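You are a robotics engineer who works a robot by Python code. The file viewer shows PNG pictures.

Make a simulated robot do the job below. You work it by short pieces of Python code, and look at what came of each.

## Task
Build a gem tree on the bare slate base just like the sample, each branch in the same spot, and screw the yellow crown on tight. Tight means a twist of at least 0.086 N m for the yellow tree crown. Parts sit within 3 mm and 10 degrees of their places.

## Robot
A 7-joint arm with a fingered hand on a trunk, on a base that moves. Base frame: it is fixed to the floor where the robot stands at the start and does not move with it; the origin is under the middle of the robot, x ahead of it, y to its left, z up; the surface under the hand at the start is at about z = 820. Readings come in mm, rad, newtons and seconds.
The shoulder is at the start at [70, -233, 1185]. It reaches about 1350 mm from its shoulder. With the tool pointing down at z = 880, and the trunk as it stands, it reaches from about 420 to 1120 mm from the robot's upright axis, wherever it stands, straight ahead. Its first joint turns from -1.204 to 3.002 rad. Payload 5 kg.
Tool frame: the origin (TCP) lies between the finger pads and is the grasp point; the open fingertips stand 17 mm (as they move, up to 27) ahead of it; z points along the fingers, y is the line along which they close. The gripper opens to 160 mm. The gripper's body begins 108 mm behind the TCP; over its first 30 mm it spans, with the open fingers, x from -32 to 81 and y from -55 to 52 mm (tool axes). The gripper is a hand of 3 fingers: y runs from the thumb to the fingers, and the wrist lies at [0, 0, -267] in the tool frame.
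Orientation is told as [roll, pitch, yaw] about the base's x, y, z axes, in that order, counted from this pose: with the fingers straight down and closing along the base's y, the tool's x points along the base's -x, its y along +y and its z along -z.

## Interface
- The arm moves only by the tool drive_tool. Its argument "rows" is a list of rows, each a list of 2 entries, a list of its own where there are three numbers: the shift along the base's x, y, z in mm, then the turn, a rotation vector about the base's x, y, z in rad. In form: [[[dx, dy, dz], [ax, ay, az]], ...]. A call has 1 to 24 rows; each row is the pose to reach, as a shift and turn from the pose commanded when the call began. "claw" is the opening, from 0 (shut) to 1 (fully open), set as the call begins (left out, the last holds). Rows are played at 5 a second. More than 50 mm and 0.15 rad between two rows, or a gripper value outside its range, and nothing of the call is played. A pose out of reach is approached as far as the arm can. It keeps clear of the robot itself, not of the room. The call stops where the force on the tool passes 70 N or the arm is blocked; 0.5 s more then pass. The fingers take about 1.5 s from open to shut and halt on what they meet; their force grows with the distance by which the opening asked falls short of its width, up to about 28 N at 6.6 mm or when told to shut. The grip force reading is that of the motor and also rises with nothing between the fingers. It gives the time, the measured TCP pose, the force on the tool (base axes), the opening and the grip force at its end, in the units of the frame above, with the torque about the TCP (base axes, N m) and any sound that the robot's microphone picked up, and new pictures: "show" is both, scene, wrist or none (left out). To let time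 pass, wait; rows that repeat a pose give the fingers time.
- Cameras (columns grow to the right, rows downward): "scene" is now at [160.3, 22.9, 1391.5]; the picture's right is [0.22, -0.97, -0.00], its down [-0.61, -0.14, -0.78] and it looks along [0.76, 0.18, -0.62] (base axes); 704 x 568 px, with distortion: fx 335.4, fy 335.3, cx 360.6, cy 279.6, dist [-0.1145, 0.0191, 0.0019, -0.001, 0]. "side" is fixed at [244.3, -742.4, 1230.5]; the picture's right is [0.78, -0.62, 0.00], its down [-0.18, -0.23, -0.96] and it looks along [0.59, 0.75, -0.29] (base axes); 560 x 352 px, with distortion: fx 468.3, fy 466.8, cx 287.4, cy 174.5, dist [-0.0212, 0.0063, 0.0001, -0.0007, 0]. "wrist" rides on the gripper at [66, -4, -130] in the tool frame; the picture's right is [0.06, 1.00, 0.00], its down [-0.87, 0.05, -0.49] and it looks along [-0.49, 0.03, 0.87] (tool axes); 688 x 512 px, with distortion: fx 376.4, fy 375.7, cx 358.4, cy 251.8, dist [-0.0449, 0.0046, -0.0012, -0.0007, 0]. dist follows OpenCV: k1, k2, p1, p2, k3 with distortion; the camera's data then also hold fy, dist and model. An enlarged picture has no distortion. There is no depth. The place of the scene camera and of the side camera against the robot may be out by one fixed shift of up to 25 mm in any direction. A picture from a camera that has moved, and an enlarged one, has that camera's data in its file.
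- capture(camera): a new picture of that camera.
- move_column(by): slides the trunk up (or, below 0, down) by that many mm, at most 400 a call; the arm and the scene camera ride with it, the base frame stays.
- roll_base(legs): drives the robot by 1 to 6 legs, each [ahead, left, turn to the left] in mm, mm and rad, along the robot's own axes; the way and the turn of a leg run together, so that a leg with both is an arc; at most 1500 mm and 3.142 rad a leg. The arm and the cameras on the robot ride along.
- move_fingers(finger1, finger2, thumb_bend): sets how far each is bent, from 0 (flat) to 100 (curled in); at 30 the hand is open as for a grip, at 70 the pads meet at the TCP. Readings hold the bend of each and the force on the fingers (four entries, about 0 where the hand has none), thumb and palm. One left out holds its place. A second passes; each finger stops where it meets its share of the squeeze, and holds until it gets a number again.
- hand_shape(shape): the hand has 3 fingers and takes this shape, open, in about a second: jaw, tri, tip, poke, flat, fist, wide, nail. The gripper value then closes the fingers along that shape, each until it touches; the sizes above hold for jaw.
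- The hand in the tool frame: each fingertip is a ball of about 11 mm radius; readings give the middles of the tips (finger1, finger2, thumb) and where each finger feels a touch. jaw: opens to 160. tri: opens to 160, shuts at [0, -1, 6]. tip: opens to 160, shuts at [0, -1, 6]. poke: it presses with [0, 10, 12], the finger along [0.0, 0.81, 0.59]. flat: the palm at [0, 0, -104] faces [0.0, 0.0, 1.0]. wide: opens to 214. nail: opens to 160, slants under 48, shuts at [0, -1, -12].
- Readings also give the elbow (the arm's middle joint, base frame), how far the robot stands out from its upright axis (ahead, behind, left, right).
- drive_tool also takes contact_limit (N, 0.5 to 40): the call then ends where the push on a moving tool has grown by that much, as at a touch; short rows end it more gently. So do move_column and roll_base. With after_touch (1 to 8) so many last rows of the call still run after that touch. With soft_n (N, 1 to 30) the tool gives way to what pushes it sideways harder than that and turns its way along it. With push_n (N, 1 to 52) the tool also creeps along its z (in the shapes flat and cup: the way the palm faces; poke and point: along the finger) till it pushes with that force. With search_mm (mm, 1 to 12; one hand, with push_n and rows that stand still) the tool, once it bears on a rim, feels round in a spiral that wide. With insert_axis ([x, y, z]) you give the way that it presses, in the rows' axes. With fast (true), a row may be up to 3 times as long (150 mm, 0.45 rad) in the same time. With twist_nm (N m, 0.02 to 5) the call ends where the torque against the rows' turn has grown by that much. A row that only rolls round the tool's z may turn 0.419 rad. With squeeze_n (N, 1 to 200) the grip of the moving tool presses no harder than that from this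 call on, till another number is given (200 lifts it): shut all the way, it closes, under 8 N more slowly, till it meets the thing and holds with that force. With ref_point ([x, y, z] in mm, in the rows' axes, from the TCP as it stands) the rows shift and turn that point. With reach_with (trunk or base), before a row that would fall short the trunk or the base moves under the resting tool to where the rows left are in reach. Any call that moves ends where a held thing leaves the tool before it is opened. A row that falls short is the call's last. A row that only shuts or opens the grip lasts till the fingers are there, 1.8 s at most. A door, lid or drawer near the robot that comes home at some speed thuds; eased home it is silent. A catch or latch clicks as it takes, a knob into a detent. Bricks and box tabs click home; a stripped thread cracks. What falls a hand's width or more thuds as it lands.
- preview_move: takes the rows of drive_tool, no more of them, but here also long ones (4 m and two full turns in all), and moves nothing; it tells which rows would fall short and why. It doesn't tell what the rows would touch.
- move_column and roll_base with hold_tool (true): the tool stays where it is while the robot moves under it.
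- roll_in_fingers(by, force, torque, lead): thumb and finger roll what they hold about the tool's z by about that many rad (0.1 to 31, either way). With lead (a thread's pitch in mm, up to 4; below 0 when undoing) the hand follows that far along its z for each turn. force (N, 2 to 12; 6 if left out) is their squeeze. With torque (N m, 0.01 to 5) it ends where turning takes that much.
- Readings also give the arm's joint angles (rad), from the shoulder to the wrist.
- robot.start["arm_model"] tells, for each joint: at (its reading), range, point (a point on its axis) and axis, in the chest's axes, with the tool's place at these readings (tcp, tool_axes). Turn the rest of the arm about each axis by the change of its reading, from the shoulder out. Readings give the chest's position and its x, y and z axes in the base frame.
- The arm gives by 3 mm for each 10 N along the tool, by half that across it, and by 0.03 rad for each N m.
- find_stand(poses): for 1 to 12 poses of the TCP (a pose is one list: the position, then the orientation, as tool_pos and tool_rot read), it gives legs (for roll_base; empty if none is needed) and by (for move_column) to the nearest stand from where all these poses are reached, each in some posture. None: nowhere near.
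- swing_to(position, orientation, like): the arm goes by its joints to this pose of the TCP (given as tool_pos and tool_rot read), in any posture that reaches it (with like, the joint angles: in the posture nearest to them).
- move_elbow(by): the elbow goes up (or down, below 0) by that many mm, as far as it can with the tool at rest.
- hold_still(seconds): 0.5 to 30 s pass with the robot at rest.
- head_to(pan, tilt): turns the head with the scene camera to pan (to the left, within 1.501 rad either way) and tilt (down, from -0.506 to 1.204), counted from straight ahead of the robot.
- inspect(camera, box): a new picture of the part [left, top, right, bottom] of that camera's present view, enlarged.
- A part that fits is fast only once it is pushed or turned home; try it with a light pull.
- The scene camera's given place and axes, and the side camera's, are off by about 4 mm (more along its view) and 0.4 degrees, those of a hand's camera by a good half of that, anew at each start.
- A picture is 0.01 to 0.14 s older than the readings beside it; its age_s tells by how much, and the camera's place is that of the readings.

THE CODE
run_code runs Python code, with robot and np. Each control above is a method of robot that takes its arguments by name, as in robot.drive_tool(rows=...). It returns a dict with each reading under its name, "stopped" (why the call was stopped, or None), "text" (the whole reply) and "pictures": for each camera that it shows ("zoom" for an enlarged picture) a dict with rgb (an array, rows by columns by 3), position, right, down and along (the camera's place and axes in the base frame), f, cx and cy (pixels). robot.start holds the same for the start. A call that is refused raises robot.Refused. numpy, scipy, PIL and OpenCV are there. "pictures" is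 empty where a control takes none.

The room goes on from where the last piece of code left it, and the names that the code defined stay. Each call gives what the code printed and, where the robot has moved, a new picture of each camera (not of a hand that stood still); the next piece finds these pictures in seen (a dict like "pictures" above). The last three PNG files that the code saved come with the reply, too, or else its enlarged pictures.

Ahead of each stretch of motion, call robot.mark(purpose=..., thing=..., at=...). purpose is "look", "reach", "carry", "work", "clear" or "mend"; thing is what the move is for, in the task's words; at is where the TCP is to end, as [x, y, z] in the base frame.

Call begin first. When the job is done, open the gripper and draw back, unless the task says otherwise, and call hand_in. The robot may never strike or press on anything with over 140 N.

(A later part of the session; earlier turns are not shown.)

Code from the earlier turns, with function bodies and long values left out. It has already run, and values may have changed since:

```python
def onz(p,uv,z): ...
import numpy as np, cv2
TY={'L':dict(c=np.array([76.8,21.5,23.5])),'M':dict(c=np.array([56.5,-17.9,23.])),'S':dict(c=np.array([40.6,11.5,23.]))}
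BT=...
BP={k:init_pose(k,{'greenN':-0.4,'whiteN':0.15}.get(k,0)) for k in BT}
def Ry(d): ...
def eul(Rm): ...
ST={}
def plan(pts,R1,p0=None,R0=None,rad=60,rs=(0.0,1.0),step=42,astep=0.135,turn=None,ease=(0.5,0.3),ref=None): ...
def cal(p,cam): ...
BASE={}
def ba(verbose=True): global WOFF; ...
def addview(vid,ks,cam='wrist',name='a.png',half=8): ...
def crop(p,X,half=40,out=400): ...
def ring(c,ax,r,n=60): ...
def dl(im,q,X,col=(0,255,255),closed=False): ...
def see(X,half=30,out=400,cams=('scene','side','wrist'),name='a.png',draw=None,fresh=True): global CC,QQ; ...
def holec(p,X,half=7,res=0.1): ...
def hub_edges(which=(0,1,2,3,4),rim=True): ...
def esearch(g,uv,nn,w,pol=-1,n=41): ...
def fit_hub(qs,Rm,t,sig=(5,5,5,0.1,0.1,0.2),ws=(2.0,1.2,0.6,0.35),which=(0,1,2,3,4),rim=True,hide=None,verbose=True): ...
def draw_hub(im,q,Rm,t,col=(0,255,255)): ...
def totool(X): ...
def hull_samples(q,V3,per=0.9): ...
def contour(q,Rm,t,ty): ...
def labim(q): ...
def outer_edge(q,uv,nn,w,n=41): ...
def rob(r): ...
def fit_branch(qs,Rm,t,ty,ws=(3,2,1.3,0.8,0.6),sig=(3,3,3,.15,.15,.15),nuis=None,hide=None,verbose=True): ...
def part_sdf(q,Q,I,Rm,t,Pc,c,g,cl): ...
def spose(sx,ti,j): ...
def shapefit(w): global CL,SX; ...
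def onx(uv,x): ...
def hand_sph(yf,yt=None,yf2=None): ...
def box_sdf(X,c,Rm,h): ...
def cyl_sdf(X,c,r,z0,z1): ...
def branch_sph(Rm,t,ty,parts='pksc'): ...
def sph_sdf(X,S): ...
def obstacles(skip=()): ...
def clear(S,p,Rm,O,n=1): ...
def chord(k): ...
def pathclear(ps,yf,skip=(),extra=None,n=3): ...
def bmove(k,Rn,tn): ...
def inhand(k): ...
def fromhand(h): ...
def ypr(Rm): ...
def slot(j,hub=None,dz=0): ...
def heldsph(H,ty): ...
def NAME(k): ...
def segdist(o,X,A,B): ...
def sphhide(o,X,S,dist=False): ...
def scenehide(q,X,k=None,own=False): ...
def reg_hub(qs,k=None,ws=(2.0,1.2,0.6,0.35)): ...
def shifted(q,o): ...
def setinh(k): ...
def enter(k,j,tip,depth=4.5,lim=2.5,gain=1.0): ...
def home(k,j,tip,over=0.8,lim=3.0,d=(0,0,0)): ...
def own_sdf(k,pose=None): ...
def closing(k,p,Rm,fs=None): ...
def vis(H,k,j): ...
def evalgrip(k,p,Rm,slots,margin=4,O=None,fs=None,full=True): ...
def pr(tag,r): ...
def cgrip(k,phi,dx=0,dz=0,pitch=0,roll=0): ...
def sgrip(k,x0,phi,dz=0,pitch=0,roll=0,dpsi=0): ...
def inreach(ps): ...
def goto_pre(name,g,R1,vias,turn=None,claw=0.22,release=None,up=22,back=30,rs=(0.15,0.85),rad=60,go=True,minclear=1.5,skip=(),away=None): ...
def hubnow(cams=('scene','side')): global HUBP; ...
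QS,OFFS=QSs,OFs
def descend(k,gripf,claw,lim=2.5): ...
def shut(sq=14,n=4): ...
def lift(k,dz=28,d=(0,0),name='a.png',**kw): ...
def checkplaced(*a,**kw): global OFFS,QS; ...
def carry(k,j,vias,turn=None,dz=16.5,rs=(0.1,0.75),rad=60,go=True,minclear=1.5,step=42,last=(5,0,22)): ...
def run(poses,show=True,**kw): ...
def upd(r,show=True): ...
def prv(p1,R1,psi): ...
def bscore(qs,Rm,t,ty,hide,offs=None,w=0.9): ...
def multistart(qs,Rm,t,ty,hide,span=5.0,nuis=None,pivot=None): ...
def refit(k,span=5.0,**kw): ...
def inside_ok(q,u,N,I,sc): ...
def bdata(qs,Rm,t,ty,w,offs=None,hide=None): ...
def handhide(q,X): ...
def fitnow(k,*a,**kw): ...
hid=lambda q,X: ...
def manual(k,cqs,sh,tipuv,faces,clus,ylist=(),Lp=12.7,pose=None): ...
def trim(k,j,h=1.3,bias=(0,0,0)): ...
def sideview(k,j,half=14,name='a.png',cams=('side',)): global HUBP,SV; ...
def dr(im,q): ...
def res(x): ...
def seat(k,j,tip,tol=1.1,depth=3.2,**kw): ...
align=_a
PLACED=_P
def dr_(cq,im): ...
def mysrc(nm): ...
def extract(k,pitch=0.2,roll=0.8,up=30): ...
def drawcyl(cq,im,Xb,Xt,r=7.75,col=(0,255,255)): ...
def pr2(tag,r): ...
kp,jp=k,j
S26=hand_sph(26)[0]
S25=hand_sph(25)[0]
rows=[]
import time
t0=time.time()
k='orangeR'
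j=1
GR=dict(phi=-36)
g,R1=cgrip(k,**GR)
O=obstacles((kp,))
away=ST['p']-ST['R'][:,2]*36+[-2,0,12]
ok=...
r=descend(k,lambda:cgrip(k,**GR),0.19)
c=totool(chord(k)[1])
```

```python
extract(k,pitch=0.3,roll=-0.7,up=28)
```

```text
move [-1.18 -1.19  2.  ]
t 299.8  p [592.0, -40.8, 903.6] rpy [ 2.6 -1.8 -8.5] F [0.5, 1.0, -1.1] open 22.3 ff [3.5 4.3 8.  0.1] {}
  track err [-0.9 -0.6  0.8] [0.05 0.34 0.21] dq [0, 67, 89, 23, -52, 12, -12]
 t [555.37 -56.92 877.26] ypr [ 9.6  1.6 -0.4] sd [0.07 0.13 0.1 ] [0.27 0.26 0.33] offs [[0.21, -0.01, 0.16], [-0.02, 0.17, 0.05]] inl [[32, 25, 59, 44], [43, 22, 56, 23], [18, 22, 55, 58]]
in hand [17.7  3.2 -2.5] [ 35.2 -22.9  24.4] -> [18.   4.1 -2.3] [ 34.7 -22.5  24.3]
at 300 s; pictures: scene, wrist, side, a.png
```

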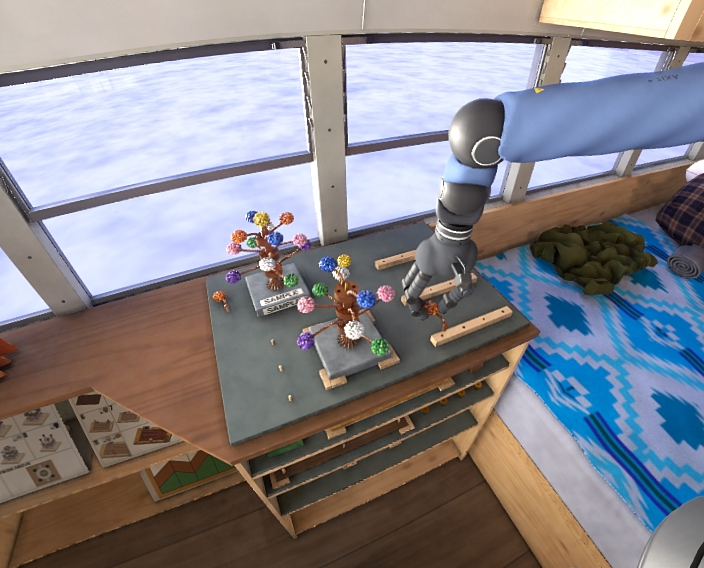

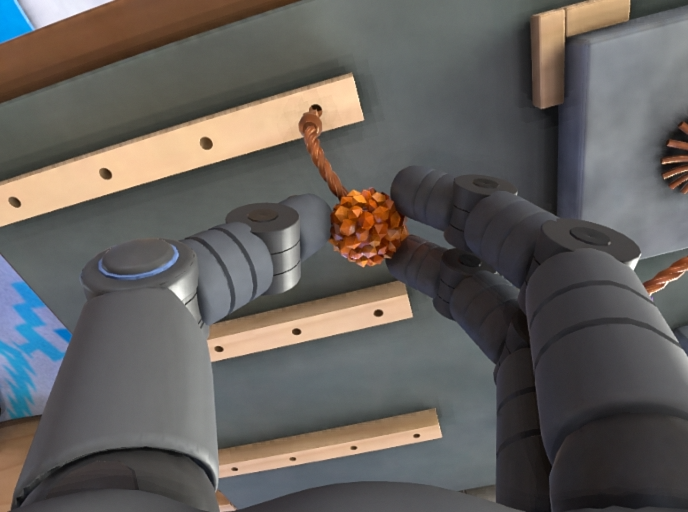

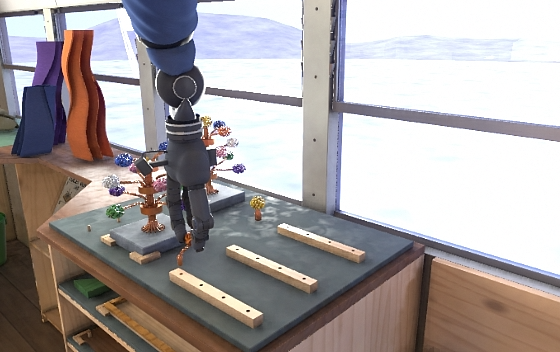

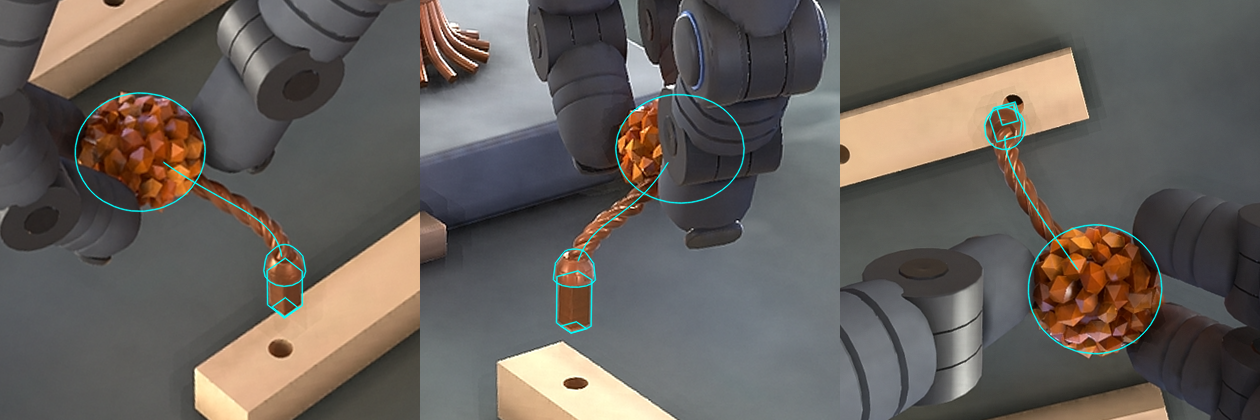

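```python
ok=carry(k,j,[[590,-48,1030],[582,40,1108],[570,170,1105]],dz=20.5,rs=(0.2,0.85),last=(5,0,22),minclear=3.5,rad=55)
if ok: tip=align(k,j,wide=True,ws=(3.5,2.5,1.5,0.9,0.6))
```

```text
17 [ 3.7 -3.2 81.3] [ 570.7  187.5 1047.5]
clear [((5.6, 16), 'rod'), ((6.9, 16), 'stack'), ((12.5, 16), 'blueM'), ((13.5, 16), 'blueL'), ((19.4, 0), 'pinkR')]
t 303.5  p [572.6, 186.8, 1048.5] rpy [ 3.8 -3.6 81. ] F [-0.4, 0.1, -0.3] open 22.3 ff [ 5.3  6.8 11.8  0. ] {}
  track err [ 1.9 -0.7  1. ] [ 0.34  0.   -0.25] dq [131, -395, 190, -88, 118, 377, -1181]
hub ypr [9.6 0.  0.2] offs [[-0.36, 0.06, -0.4], [-0.37, 0.09, -0.19], [-0.68, -0.24, -0.5]] inl [(99, 104), (80, 87), (69, 89)]
 t [ 586.66  151.42 1022.3 ] ypr [99.3 -0.4 -0.8] sd [0.05 0.06 0.07] [0.33 0.36 0.45] offs [] inl [[29, 4, 0, 0], [28, 10, 0, 0], [15, 18, 0, 0], [0, 0, 2, 10], [0, 0, 55, 38], [0, 0, 44, 44]]
 slip in hand: peg [-0.31  0.3   2.34] turn [-1.1  0.   0.1]
 TIP (out,left,up) [-0.1  -0.68  9.64] shoulder [-0.14 -0.5  22.84] ypr [-0.3 -0.2 -0.8]
at 304 s; pictures: scene, wrist, side, a.png
```

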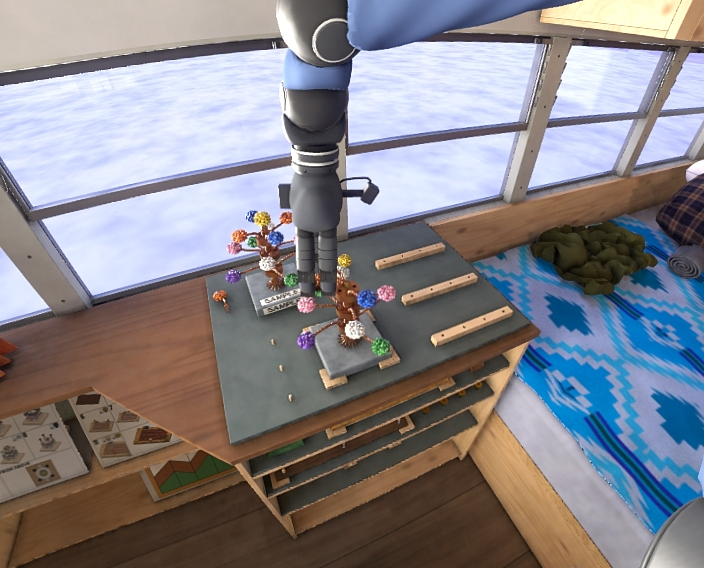

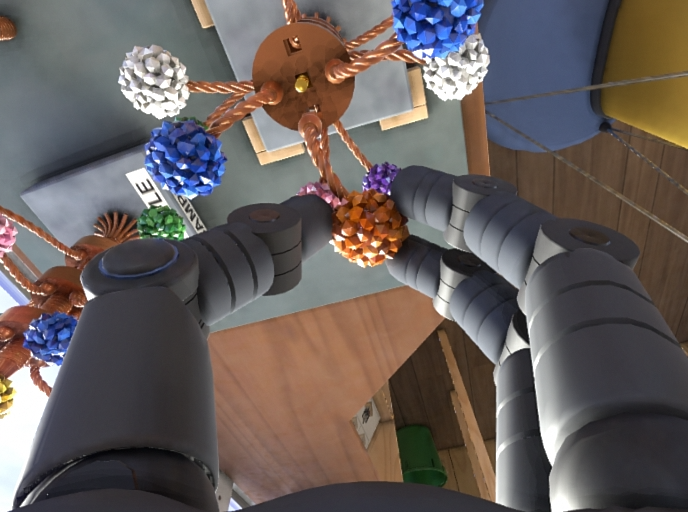

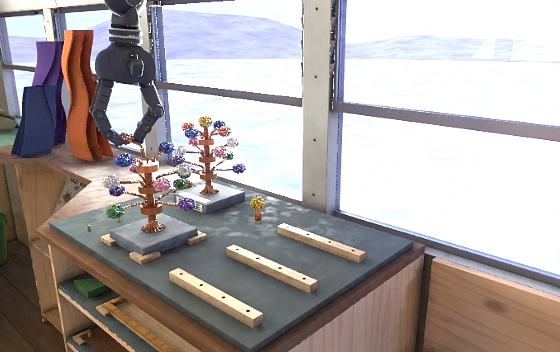

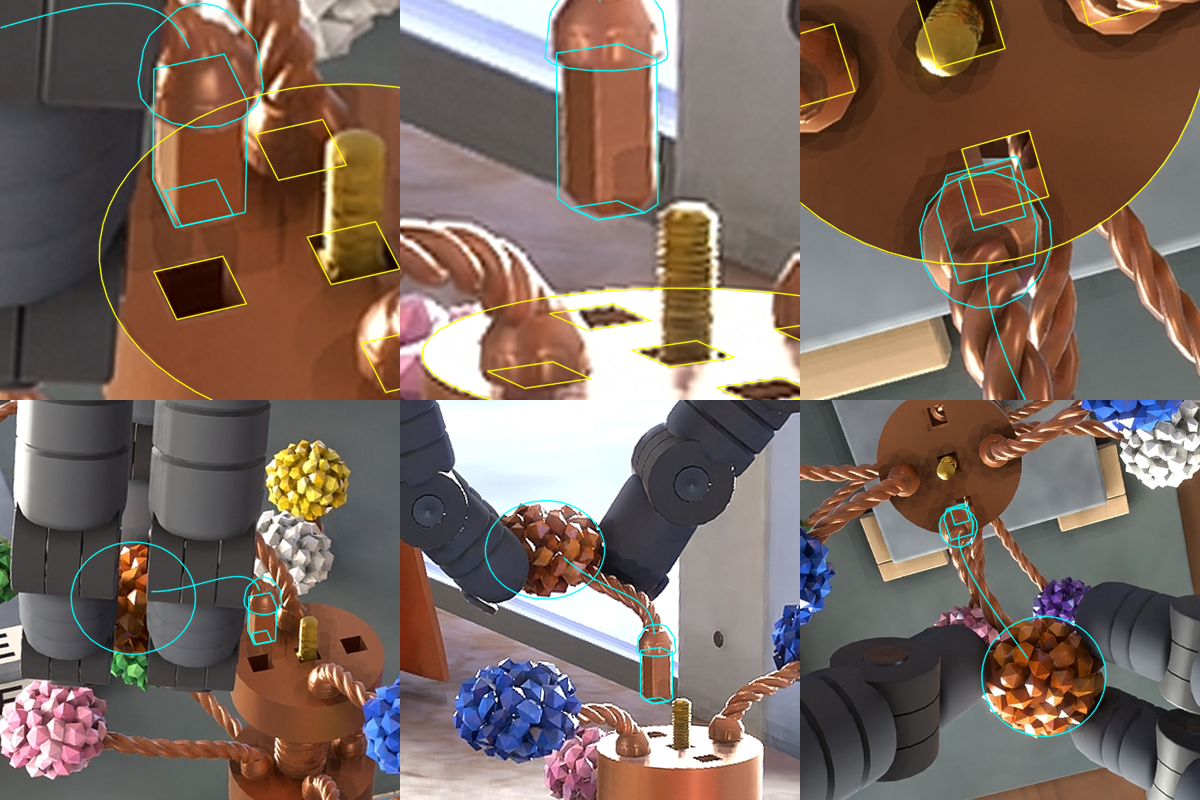

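```python
trim(k,j,h=1.8);tip=align(k,j)
print(clear(hand_sph(22)[0],ST['p']-[0,0,tip[2]+14],ST['R'],obstacles((k,)),3))
```

```text
move [-0.38  0.15 -7.85] [-0.3  0.7  0.3]
t 304.7  p [572.6, 187.3, 1040.2] rpy [ 4.5 -3.2 81.4] F [1.4, 0.4, -0.6] open 22.3 ff [ 5.4  6.8 11.8  0.1] {}
  track err [ 0.4  0.4 -0.4] [ 0.02 -0.01  0.07] dq [-5, -8, -16, -3, 11, -1, -9]
hub ypr [9.5 0.1 0.2] offs [[-0.38, -0.03, -0.4], [-0.33, 0.07, -0.2], [0.69, -0.15, -0.97]] inl [(86, 89), (75, 81), (64, 86)]
 t [ 586.93  152.39 1013.26] ypr [98.8  0.1 -1.2] sd [0.05 0.06 0.09] [0.32 0.39 0.44] offs [] inl [[32, 10, 0, 0], [7, 15, 0, 0], [9, 19, 0, 0], [0, 0, 1, 10], [0, 0, 54, 36], [0, 0, 46, 41]]
 slip in hand: peg [ 0.1  -0.15 -0.8 ] turn [-1.1  0.4 -0.9]
 TIP (out,left,up) [ 0.66 -1.19  0.62] shoulder [ 0.73 -0.9  13.82] ypr [-0.7  0.3 -1.3]
[(12.6, 'blueM'), (19.0, 'stack'), (25.0, 'pinkL')]
at 305 s; pictures: scene, wrist, side, a.png
```

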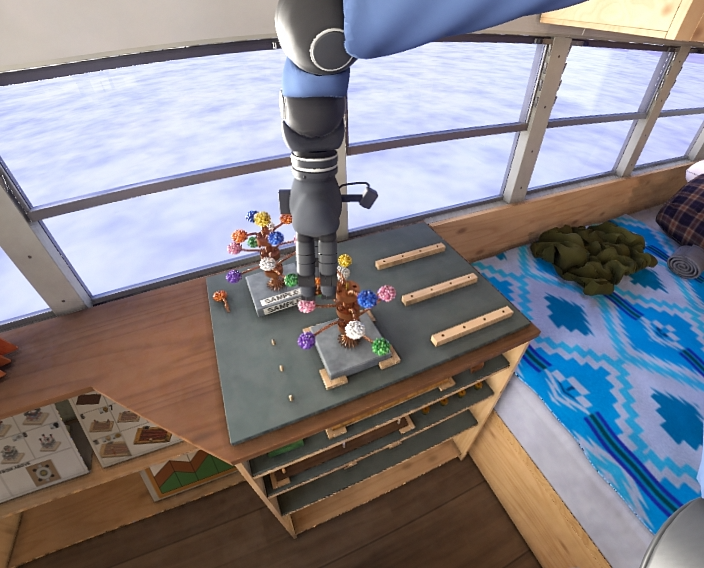

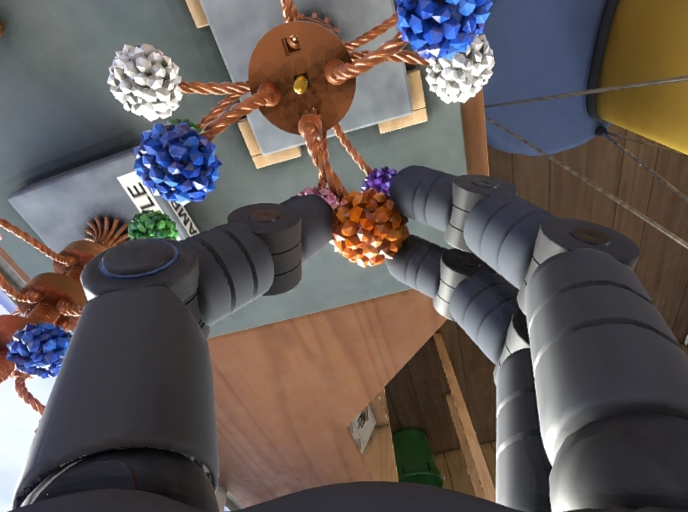

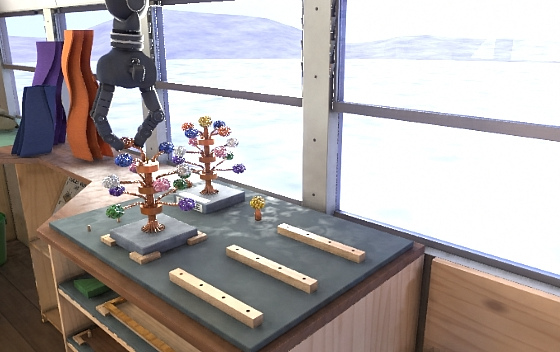

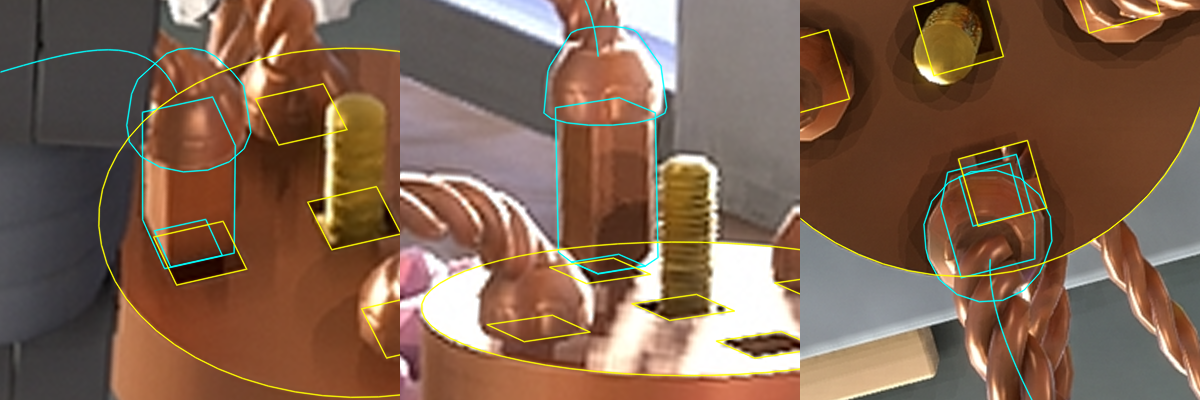

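```python
tip=seat(k,j,np.array([0.45,-1.15,0.62]),tol=1.3,depth=3.8)
```

```text
t 306.0  p [570.2, 186.6, 1035.7] rpy [ 4.5 -3.2 81.4] F [0.6, 0.1, -0.4] open 22.3 ff [ 5.4  6.9 12.1  0. ] {}
  track err [-1.3 -0.1 -0.1] [0. 0. 0.] dq [-6, 1, -2, 5, 2, -9, 3]
hub ypr [ 9.6 -0.   0.3] offs [[-0.39, 0.07, -0.42], [-0.43, 0.11, -0.18], [0.44, 0.25, -0.43]] inl [(73, 75), (73, 78), (63, 79)]
 t [ 585.84  151.3  1008.81] ypr [98.9  0.9 -1.3] sd [0.06 0.07 0.14] [0.48 0.61 0.54] offs [] inl [[3, 13, 0, 0], [0, 14, 0, 0], [6, 22, 0, 0], [0, 0, 3, 11], [0, 0, 55, 27], [0, 0, 47, 41]]
 slip in hand: peg [-0.08 -0.2  -0.12] turn [-0.1  0.8  0.1]
 TIP (out,left,up) [-0.42  0.03 -3.85] shoulder [-0.15  0.3   9.35] ypr [-0.7  1.1 -1.2]
t 307.9  p [570.2, 187.2, 1025.1] rpy [ 4.2 -3.1 81.6] F [0.9, -0.1, 0.6] open 21.7 ff [5.1 5.3 9.9 0. ] {}
  track err [ 0.   0.6 -0.3] [-0.09 -0.22  0.22] dq [-14, -1, -3, 5, 3, -19, 4]
hub ypr [ 9.8 -0.1  0.1] offs [[-0.36, 0.19, -0.41], [-0.49, 0.15, -0.13], [-0.18, -1.94, -0.63]] inl [(73, 75), (72, 78), (67, 76)]
 t [585.98 151.65 999.21] ypr [100.2   0.6   0.2] sd [0.14 0.12 0.17] [0.75 1.29 0.74] offs [] inl [[0, 11, 0, 0], [0, 1, 0, 0], [0, 13, 0, 0], [0, 0, 3, 11], [0, 0, 57, 26], [0, 0, 48, 42]]
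 slip in hand: peg [-0.08 -0.28  0.02] turn [ 1.6 -0.4  1.2]
 TIP (out,left,up) [ -0.04   0.14 -13.41] shoulder [ 0.12  0.07 -0.21] ypr [0.4 0.7 0.3]
at 308 s; pictures: scene, wrist, side, b.png
```

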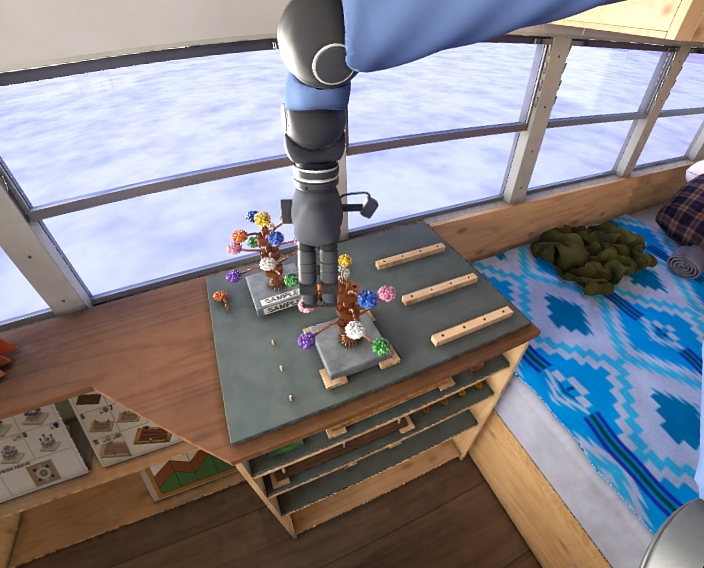

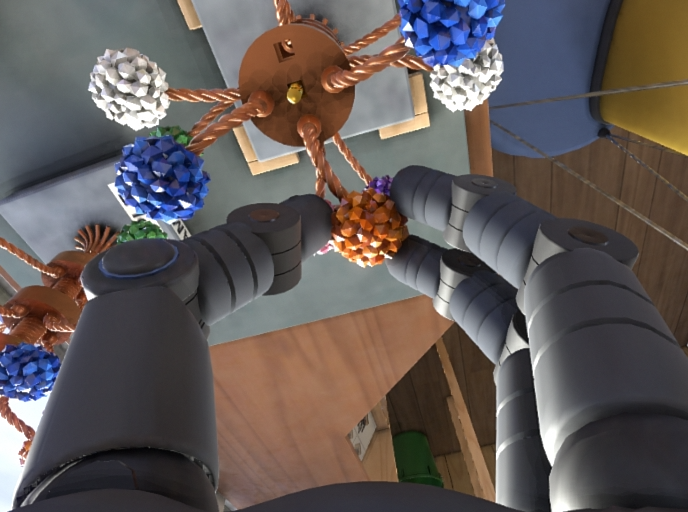

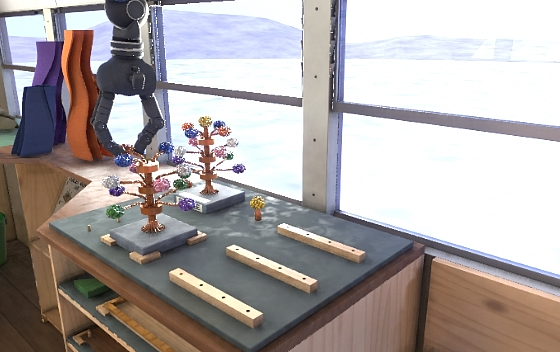

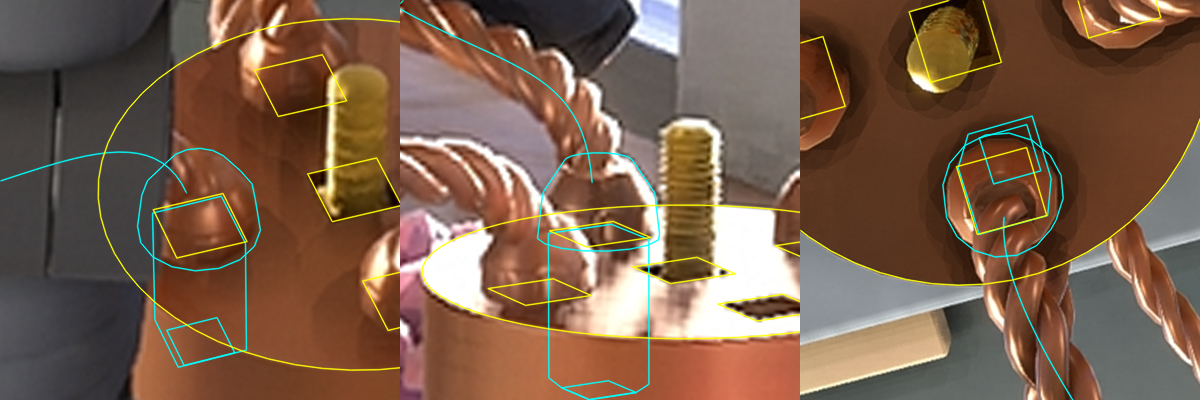

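```python
kp,jp=k,j
BP[kp]=(slot(jp)[0]@Ry(3),slot(jp)[1]);PLACED.append(kp)
b=cal(BASE['side'],'side');print('vases',[onz(b,uv,828).round() for uv in((110,156),(85,160),(50,156))])
k='orangeL';j=3;GR=dict(phi=192,pitch=-6);g,R1=cgrip(k,**GR);pr2('grip',evalgrip(k,g,R1,(j,)))
O=obstacles((kp,))
for y in (26,29,31): print(y,clear(hand_sph(y)[0],ST['p'],ST['R'],O,3))
away=ST['p']+[-1,3,44]
pre=g+[0,2,27]
ps=plan([away,[640,340,1090],[795,462,1030],g+[4,22,85],pre],R1,turn=chord(k)[0]+192-81.6,rs=(0.1,0.72),rad=40)
print(len(ps));d=pathclear(ps,0.23*80+10.5,skip=(k,),n=6);print(inreach(ps))
```

```text
vases [array([754., 925., 828.]), array([668., 923., 828.]), array([ 585., 1060.,  828.])]
grip y0 20.2 (12.9, 'sslab') low 0.3 own 7.2 ['c42', 'c40', 'c6'] {3: ([10.0, 21.0, 129.0], (10.9, 'blueM'), [1.0, 0.9, 1.0])}
26 [(11.2, 'blueM'), (18.6, 'stack'), (25.1, 'pinkL')]
29 [(9.1, 'blueM'), (19.1, 'stack'), (25.9, 'pinkL')]
31 [(7.7, 'blueM'), (19.5, 'stack'), (26.6, 'pinkL')]
24
clear [((5.4, 0), 'orangeR'), ((11.2, 23), 'sample'), ((13.9, 0), 'blueM'), ((23.0, 0), 'stack'), ((24.3, 20), 'wall'), ((26.8, 23), 'sslab')]
True
at 308 s; pictures: scene, wrist, side
```

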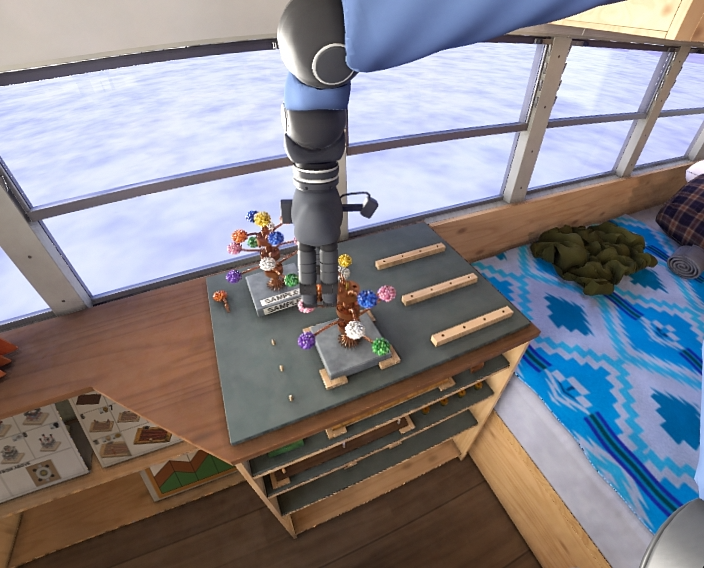

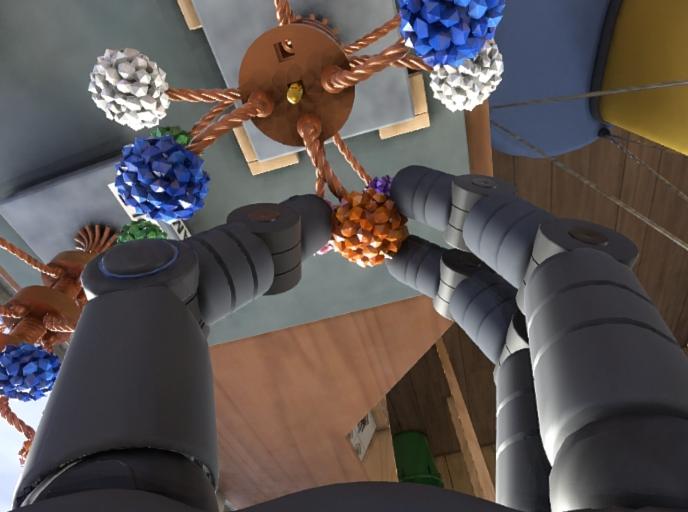

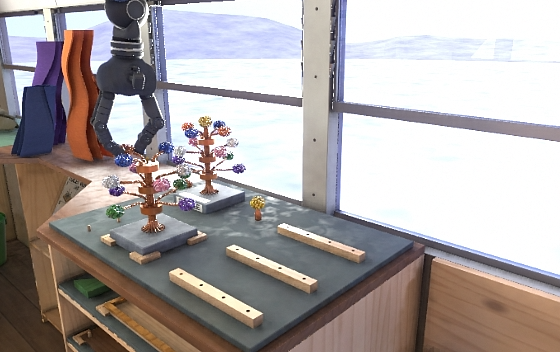

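```python
robot.mark(purpose='clear',thing=NAME(kp),at=away.round(1).tolist());run([(ST['p'],ST['R'])],False,claw=0.23)
robot.mark(purpose='reach',thing=NAME(k),at=g.round(1).tolist());r=run(ps,claw=0.23)
BP[k]=fitnow(k);checkplaced(kp,jp)
see([790,360,950],half=70,out=450,name='c.png',fresh=False)
```

```text
t 314.3  p [800.0, 415.3, 879.4] rpy [   0.1   -5.9 -145.5] F [-0.3, 0.1, 0.5] open 36.7 ff [0. 0. 0. 0.] {}
  track err [-0.5 -0.6  0.4] [ 0.01 -0.11 -0.33] dq [-264, -630, -222, -839, 47, 129, -2543]
 t [757.8  393.94 844.79] ypr [ 7.1 28.7 -3. ] sd [0.11 0.18 0.12] [0.36 0.28 0.2 ] offs [[0.19, -0.07, 0.18], [0.38, 1.17, -0.39]] inl [[32, 21, 42, 62], [16, 2, 1, 23], [19, 21, 44, 61]]
hub ypr [10.   0.   0.3] offs [[-0.33, 0.15, -0.38], [-0.43, 0.12, -0.14]] inl [(85, 85), (71, 78)]
hub ypr [10.1  0.   0.3] offs [[-0.33, 0.15, -0.38], [-0.44, 0.13, -0.14]] inl [(85, 85), (74, 78)]
 t [585.4  152.06 999.47] ypr [100.4   2.9  -0.3] sd [0.19 0.18 0.15] [0.88 1.65 0.82] offs [[0.04, 0.0, 0.04]] inl [[0, 18, 44, 57], [0, 4, 55, 40]]
 seated orangeR shoulder [ 0.62  0.49 -0.02] ypr [ 0.3  3.2 -0.3] cluster off [ 1.7  0.8 -2.4]
at 314 s; pictures: scene, wrist, side, a.png, b.png, c.png
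```

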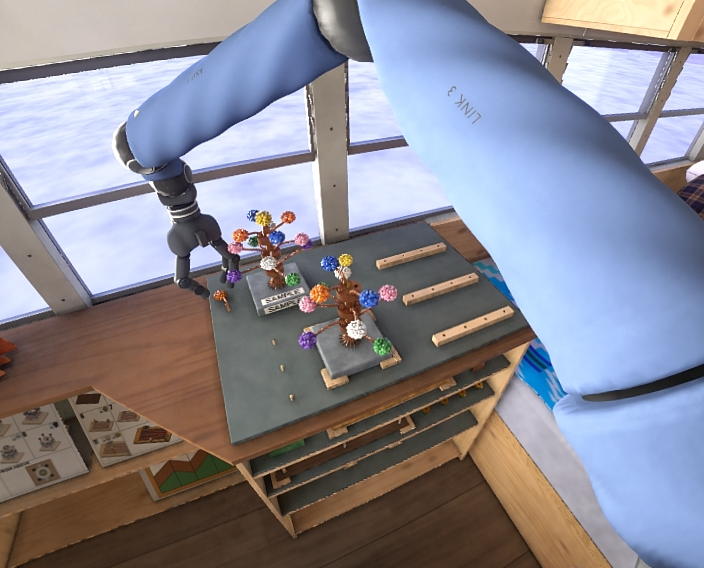

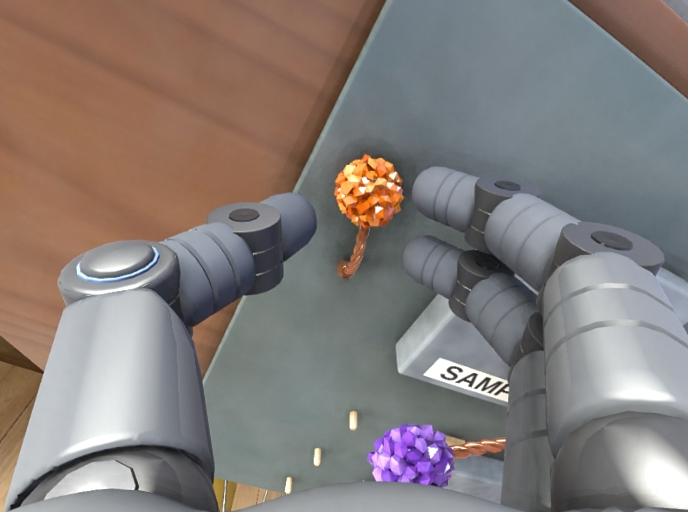

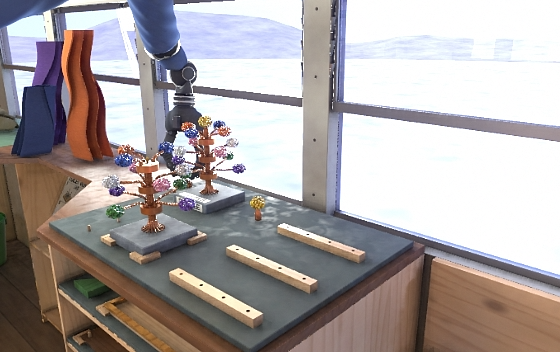

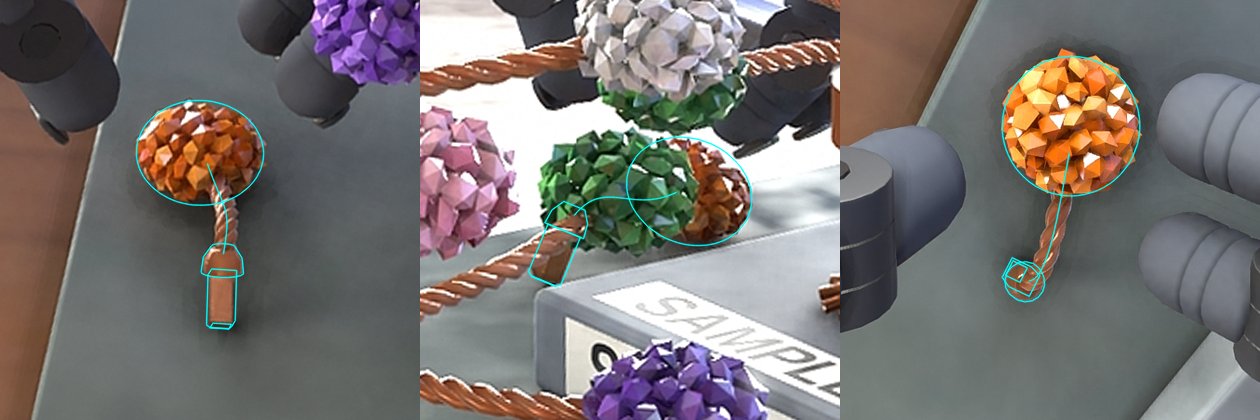

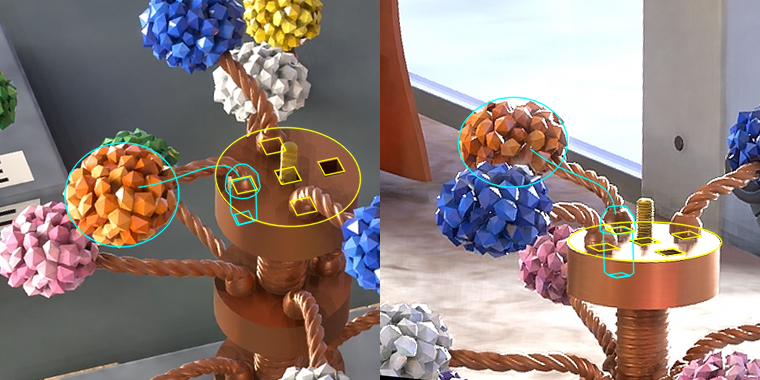

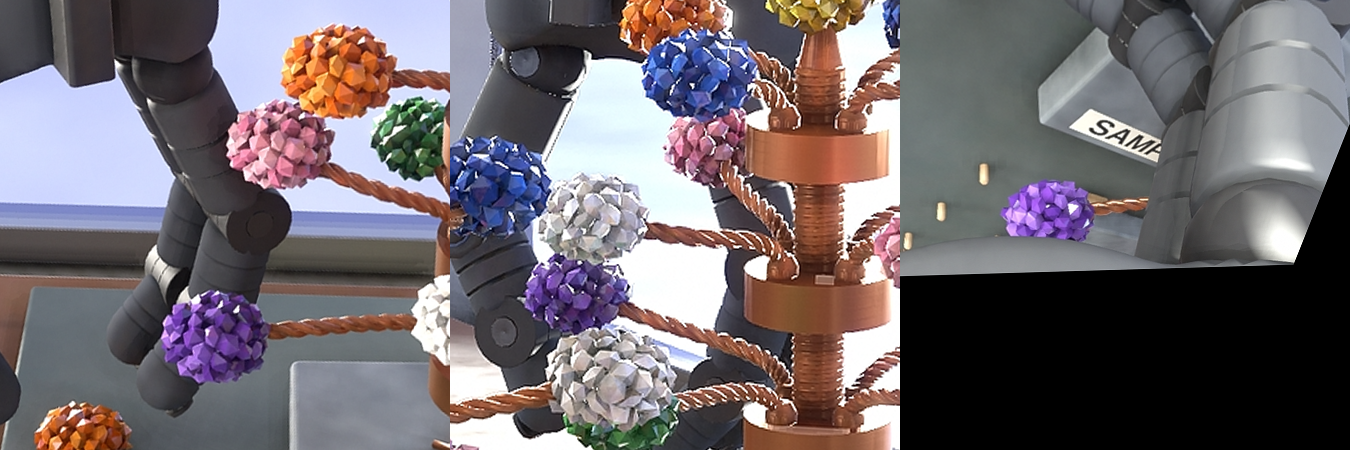

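```python
CW=('scene','wrist')
r=descend(k,lambda:cgrip(k,**GR),0.2)
BP[k]=fitnow(k,name='b.png');c=totool(chord(k)[1]);print('cluster in tool',c.round(1),OFFS)
```

```text
grip y0 20.2 (12.8, 'sslab') low 0.3 own 7.2 ['c42', 'c40', 'c7'] {}
shift [  0.75   0.24 -27.75]
t 316.4 stopped in row 5: the force on the tool changed by as much a p [802.0, 416.1, 852.3] rpy [   0.    -5.9 -144.5] F [0.2, -0.3, 1.0] open 31.7 ff [1.4 0.1 0.1 0. ] {}
  track err [1.2 0.6 0.6] [ 0.06 -0.08  0.08] dq [-30, -7, -16, -5, 21, -25, -11]
 t [757.74 393.93 844.64] ypr [ 7.  28.6 -3.1] sd [0.12 0.18 0.12] [0.39 0.28 0.22] offs [[0.21, -0.01, 0.22], [-0.54, 0.05, -0.66]] inl [[30, 20, 42, 55], [15, 2, 0, 9], [22, 19, 40, 65]]
cluster in tool [-2.1  2.2  8.6] [[ 0.214 -0.013  0.22 ]
 [ 0.     0.     0.   ]
 [-0.539  0.047 -0.657]]
at 316 s; pictures: scene, wrist, side, b.png
```

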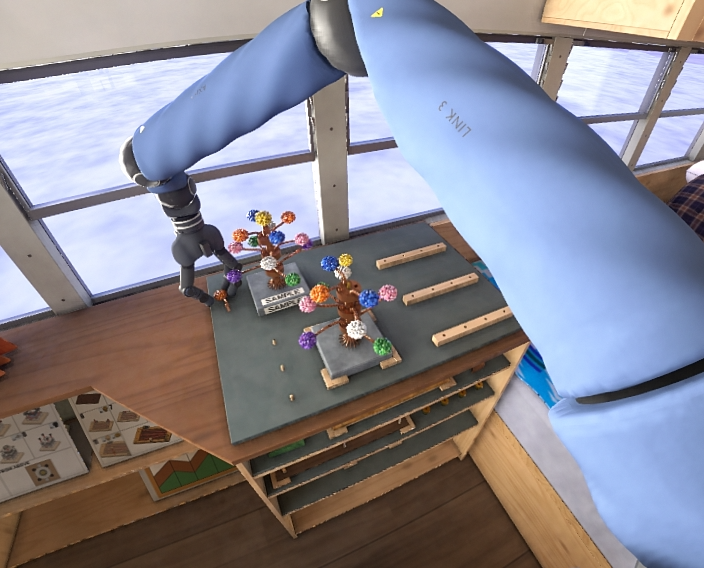

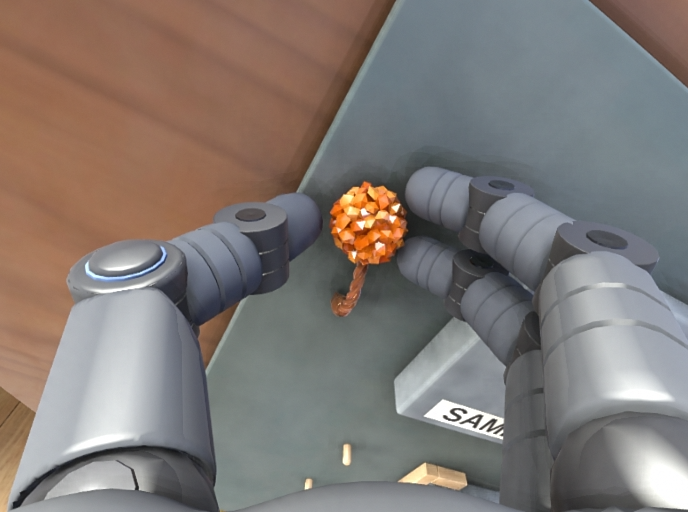

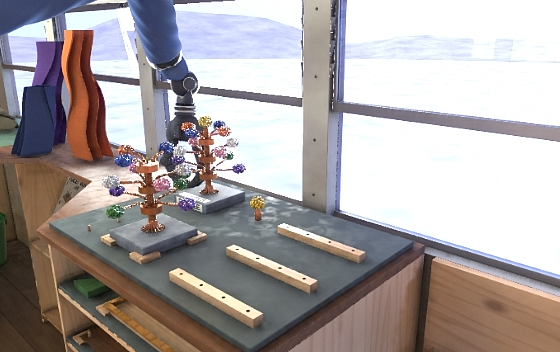

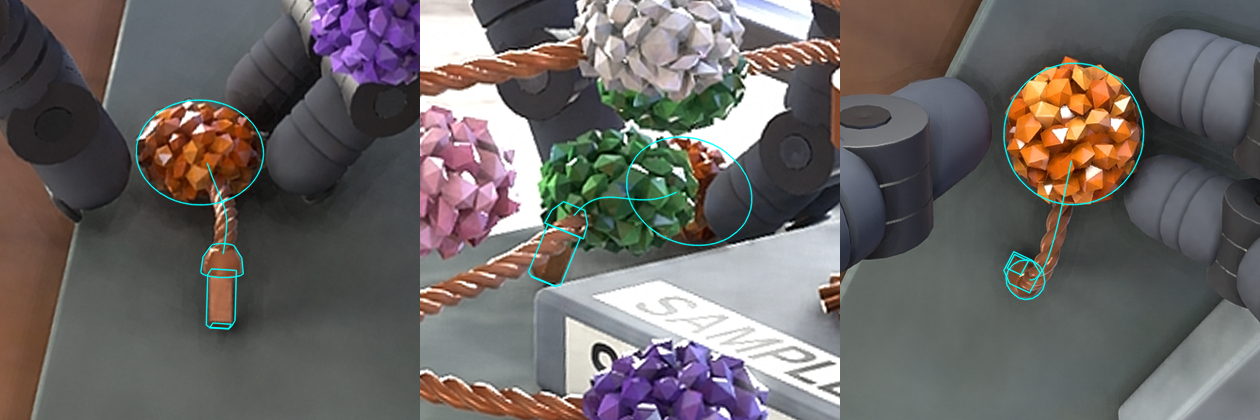

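```python
shut(14);print(ST['fingertips'])
lift(k,dz=32,d=(0,6),cams=CW)
H=inhand(k);print('cluster in tool',(H[0]@TY[BT[k]]['c']+H[1]).round(1))
Rn,tn=slot(j);R1=Rn@H[0].T;print(np.degrees(eul(R1)),[clear(hand_sph(y)[0],tn-R1@H[1],R1,obstacles((k,)),2) for y in (21,28)])
```

```text
t 317.9  p [801.6, 416.5, 852.0] rpy [   0.    -5.9 -144.5] F [1.6, -0.1, 1.3] open 21.8 ff [ 5.1  6.  10.8  0. ] {}
  track err [-0.4  0.4 -0.3] [0. 0. 0.] dq [-1, 0, 2, 0, 0, -1, 2]
[[15.2, 17.4, 5.6], [-14.9, 21.2, 5.6], [0.1, -22.9, 4.3]]
t 319.1  p [802.2, 422.0, 885.2] rpy [   0.    -6.  -144.5] F [-0.6, -0.4, 1.1] open 21.2 ff [ 4.5  6.4 11.1  0.1] {}
  track err [ 0.6 -0.5  1.2] [-0.07  0.09  0.  ] dq [38, -7, 12, -9, -21, 40, -9]
 t [756.47 401.81 877.58] ypr [ 6.9 28.3 -2.6] sd [0.56 0.23 0.51] [0.38 0.31 0.27] offs [[0.02, -0.02, 0.02], [-0.7, 0.65, -0.69]] inl [[41, 24, 40, 37], [26, 18, 40, 46]]
in hand [152.9  23.3  -0. ] [-47.8  -7.1  12.3] -> [152.7  23.    0.6] [-47.9 -10.1  12.7]
cluster in tool [-2.2  0.1  8.3]
[ 11.417  19.761 129.496] [[(15.2, 'blueM'), (25.6, 'blueL')], [(12.6, 'blueM'), (26.0, 'blueL')]]
at 319 s; pictures: scene, wrist, side, a.png
```

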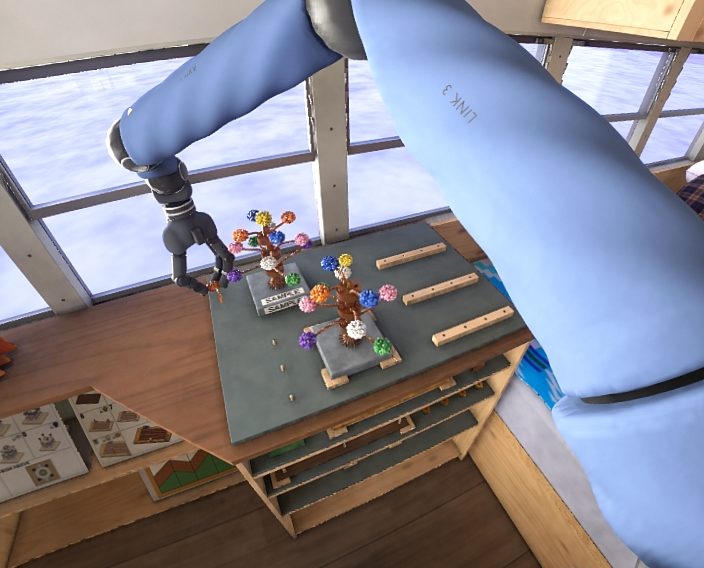

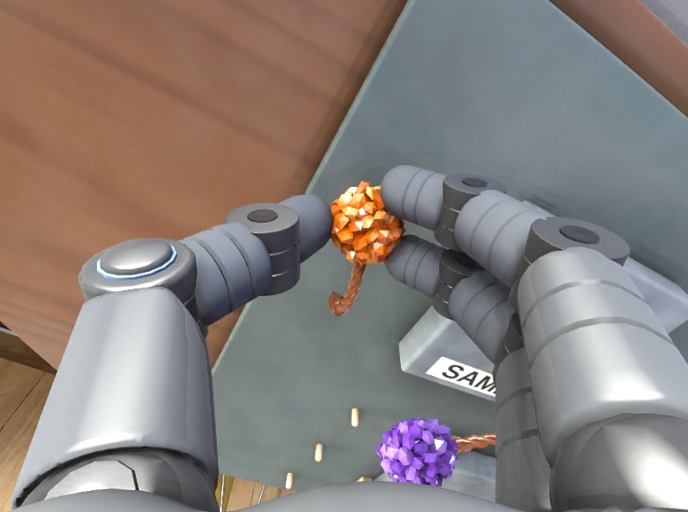

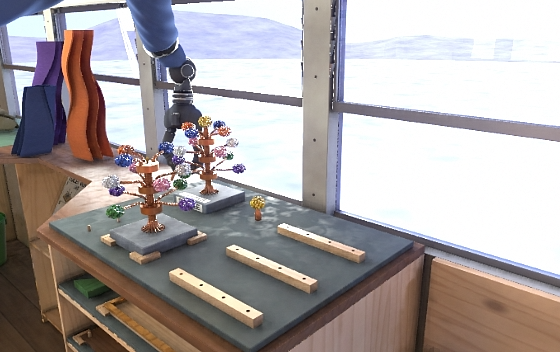

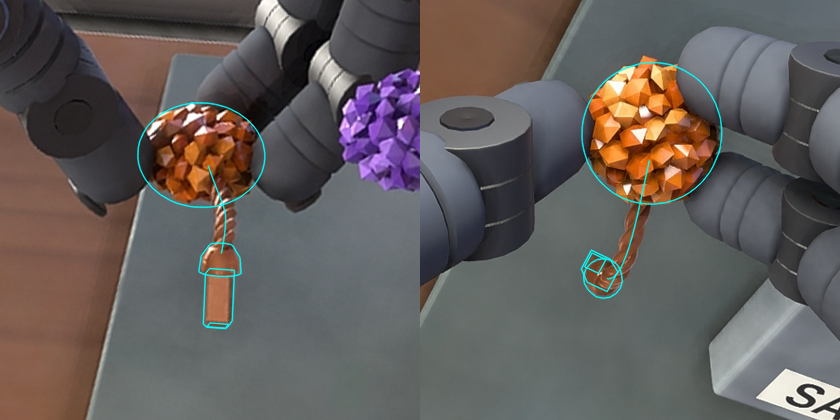

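```python
ok=carry(k,j,[[802,448,960],[770,450,1075],[640,240,1118],[606,100,1108]],turn=129.5-215.5,dz=20.5,rs=(0.25,0.88),last=(5,0,22),minclear=3.5,rad=55)
if ok: tip=align(k,j,wide=True,ws=(3.5,2.5,1.5,0.9,0.6))
```

```text
20 [ 11.4  19.8 129.5] [ 610.8   88.1 1049.6]
clear [((6.8, 19), 'stack'), ((7.0, 19), 'rod'), ((12.8, 19), 'blueM'), ((13.2, 19), 'blueL'), ((17.3, 0), 'sample')]
t 323.5  p [609.0, 87.5, 1049.5] rpy [ 11.5  19.8 130. ] F [1.1, 0.0, 0.4] open 20.3 ff [ 5.   7.  10.9  0. ] {}
  track err [-1.8 -0.6 -0.1] [-0.03  0.03  0.49] dq [475, 387, -54, 818, -176, -147, 1634]
hub ypr [10.1 -0.1  0.3] offs [[-0.41, 0.13, -0.46], [-0.39, 0.11, -0.13], [0.41, 0.64, -0.9]] inl [(72, 76), (73, 77), (60, 65)]
 t [ 587.36  121.45 1021.6 ] ypr [-80.2   2.2  -0.7] sd [0.05 0.04 0.07] [0.25 0.34 0.39] offs [] inl [[40, 14, 0, 0], [30, 11, 0, 0], [18, 18, 0, 0], [0, 0, 58, 24], [0, 0, 2, 17], [0, 0, 35, 41]]
 slip in hand: peg [-0.28 -0.12  0.57] turn [-0.4  1.9 -0.8]
 TIP (out,left,up) [ 1.28 -4.09  9.1 ] shoulder [ 1.73 -3.92 22.29] ypr [-0.4  1.9 -0.7]
at 323 s; pictures: scene, wrist, side, a.png
```

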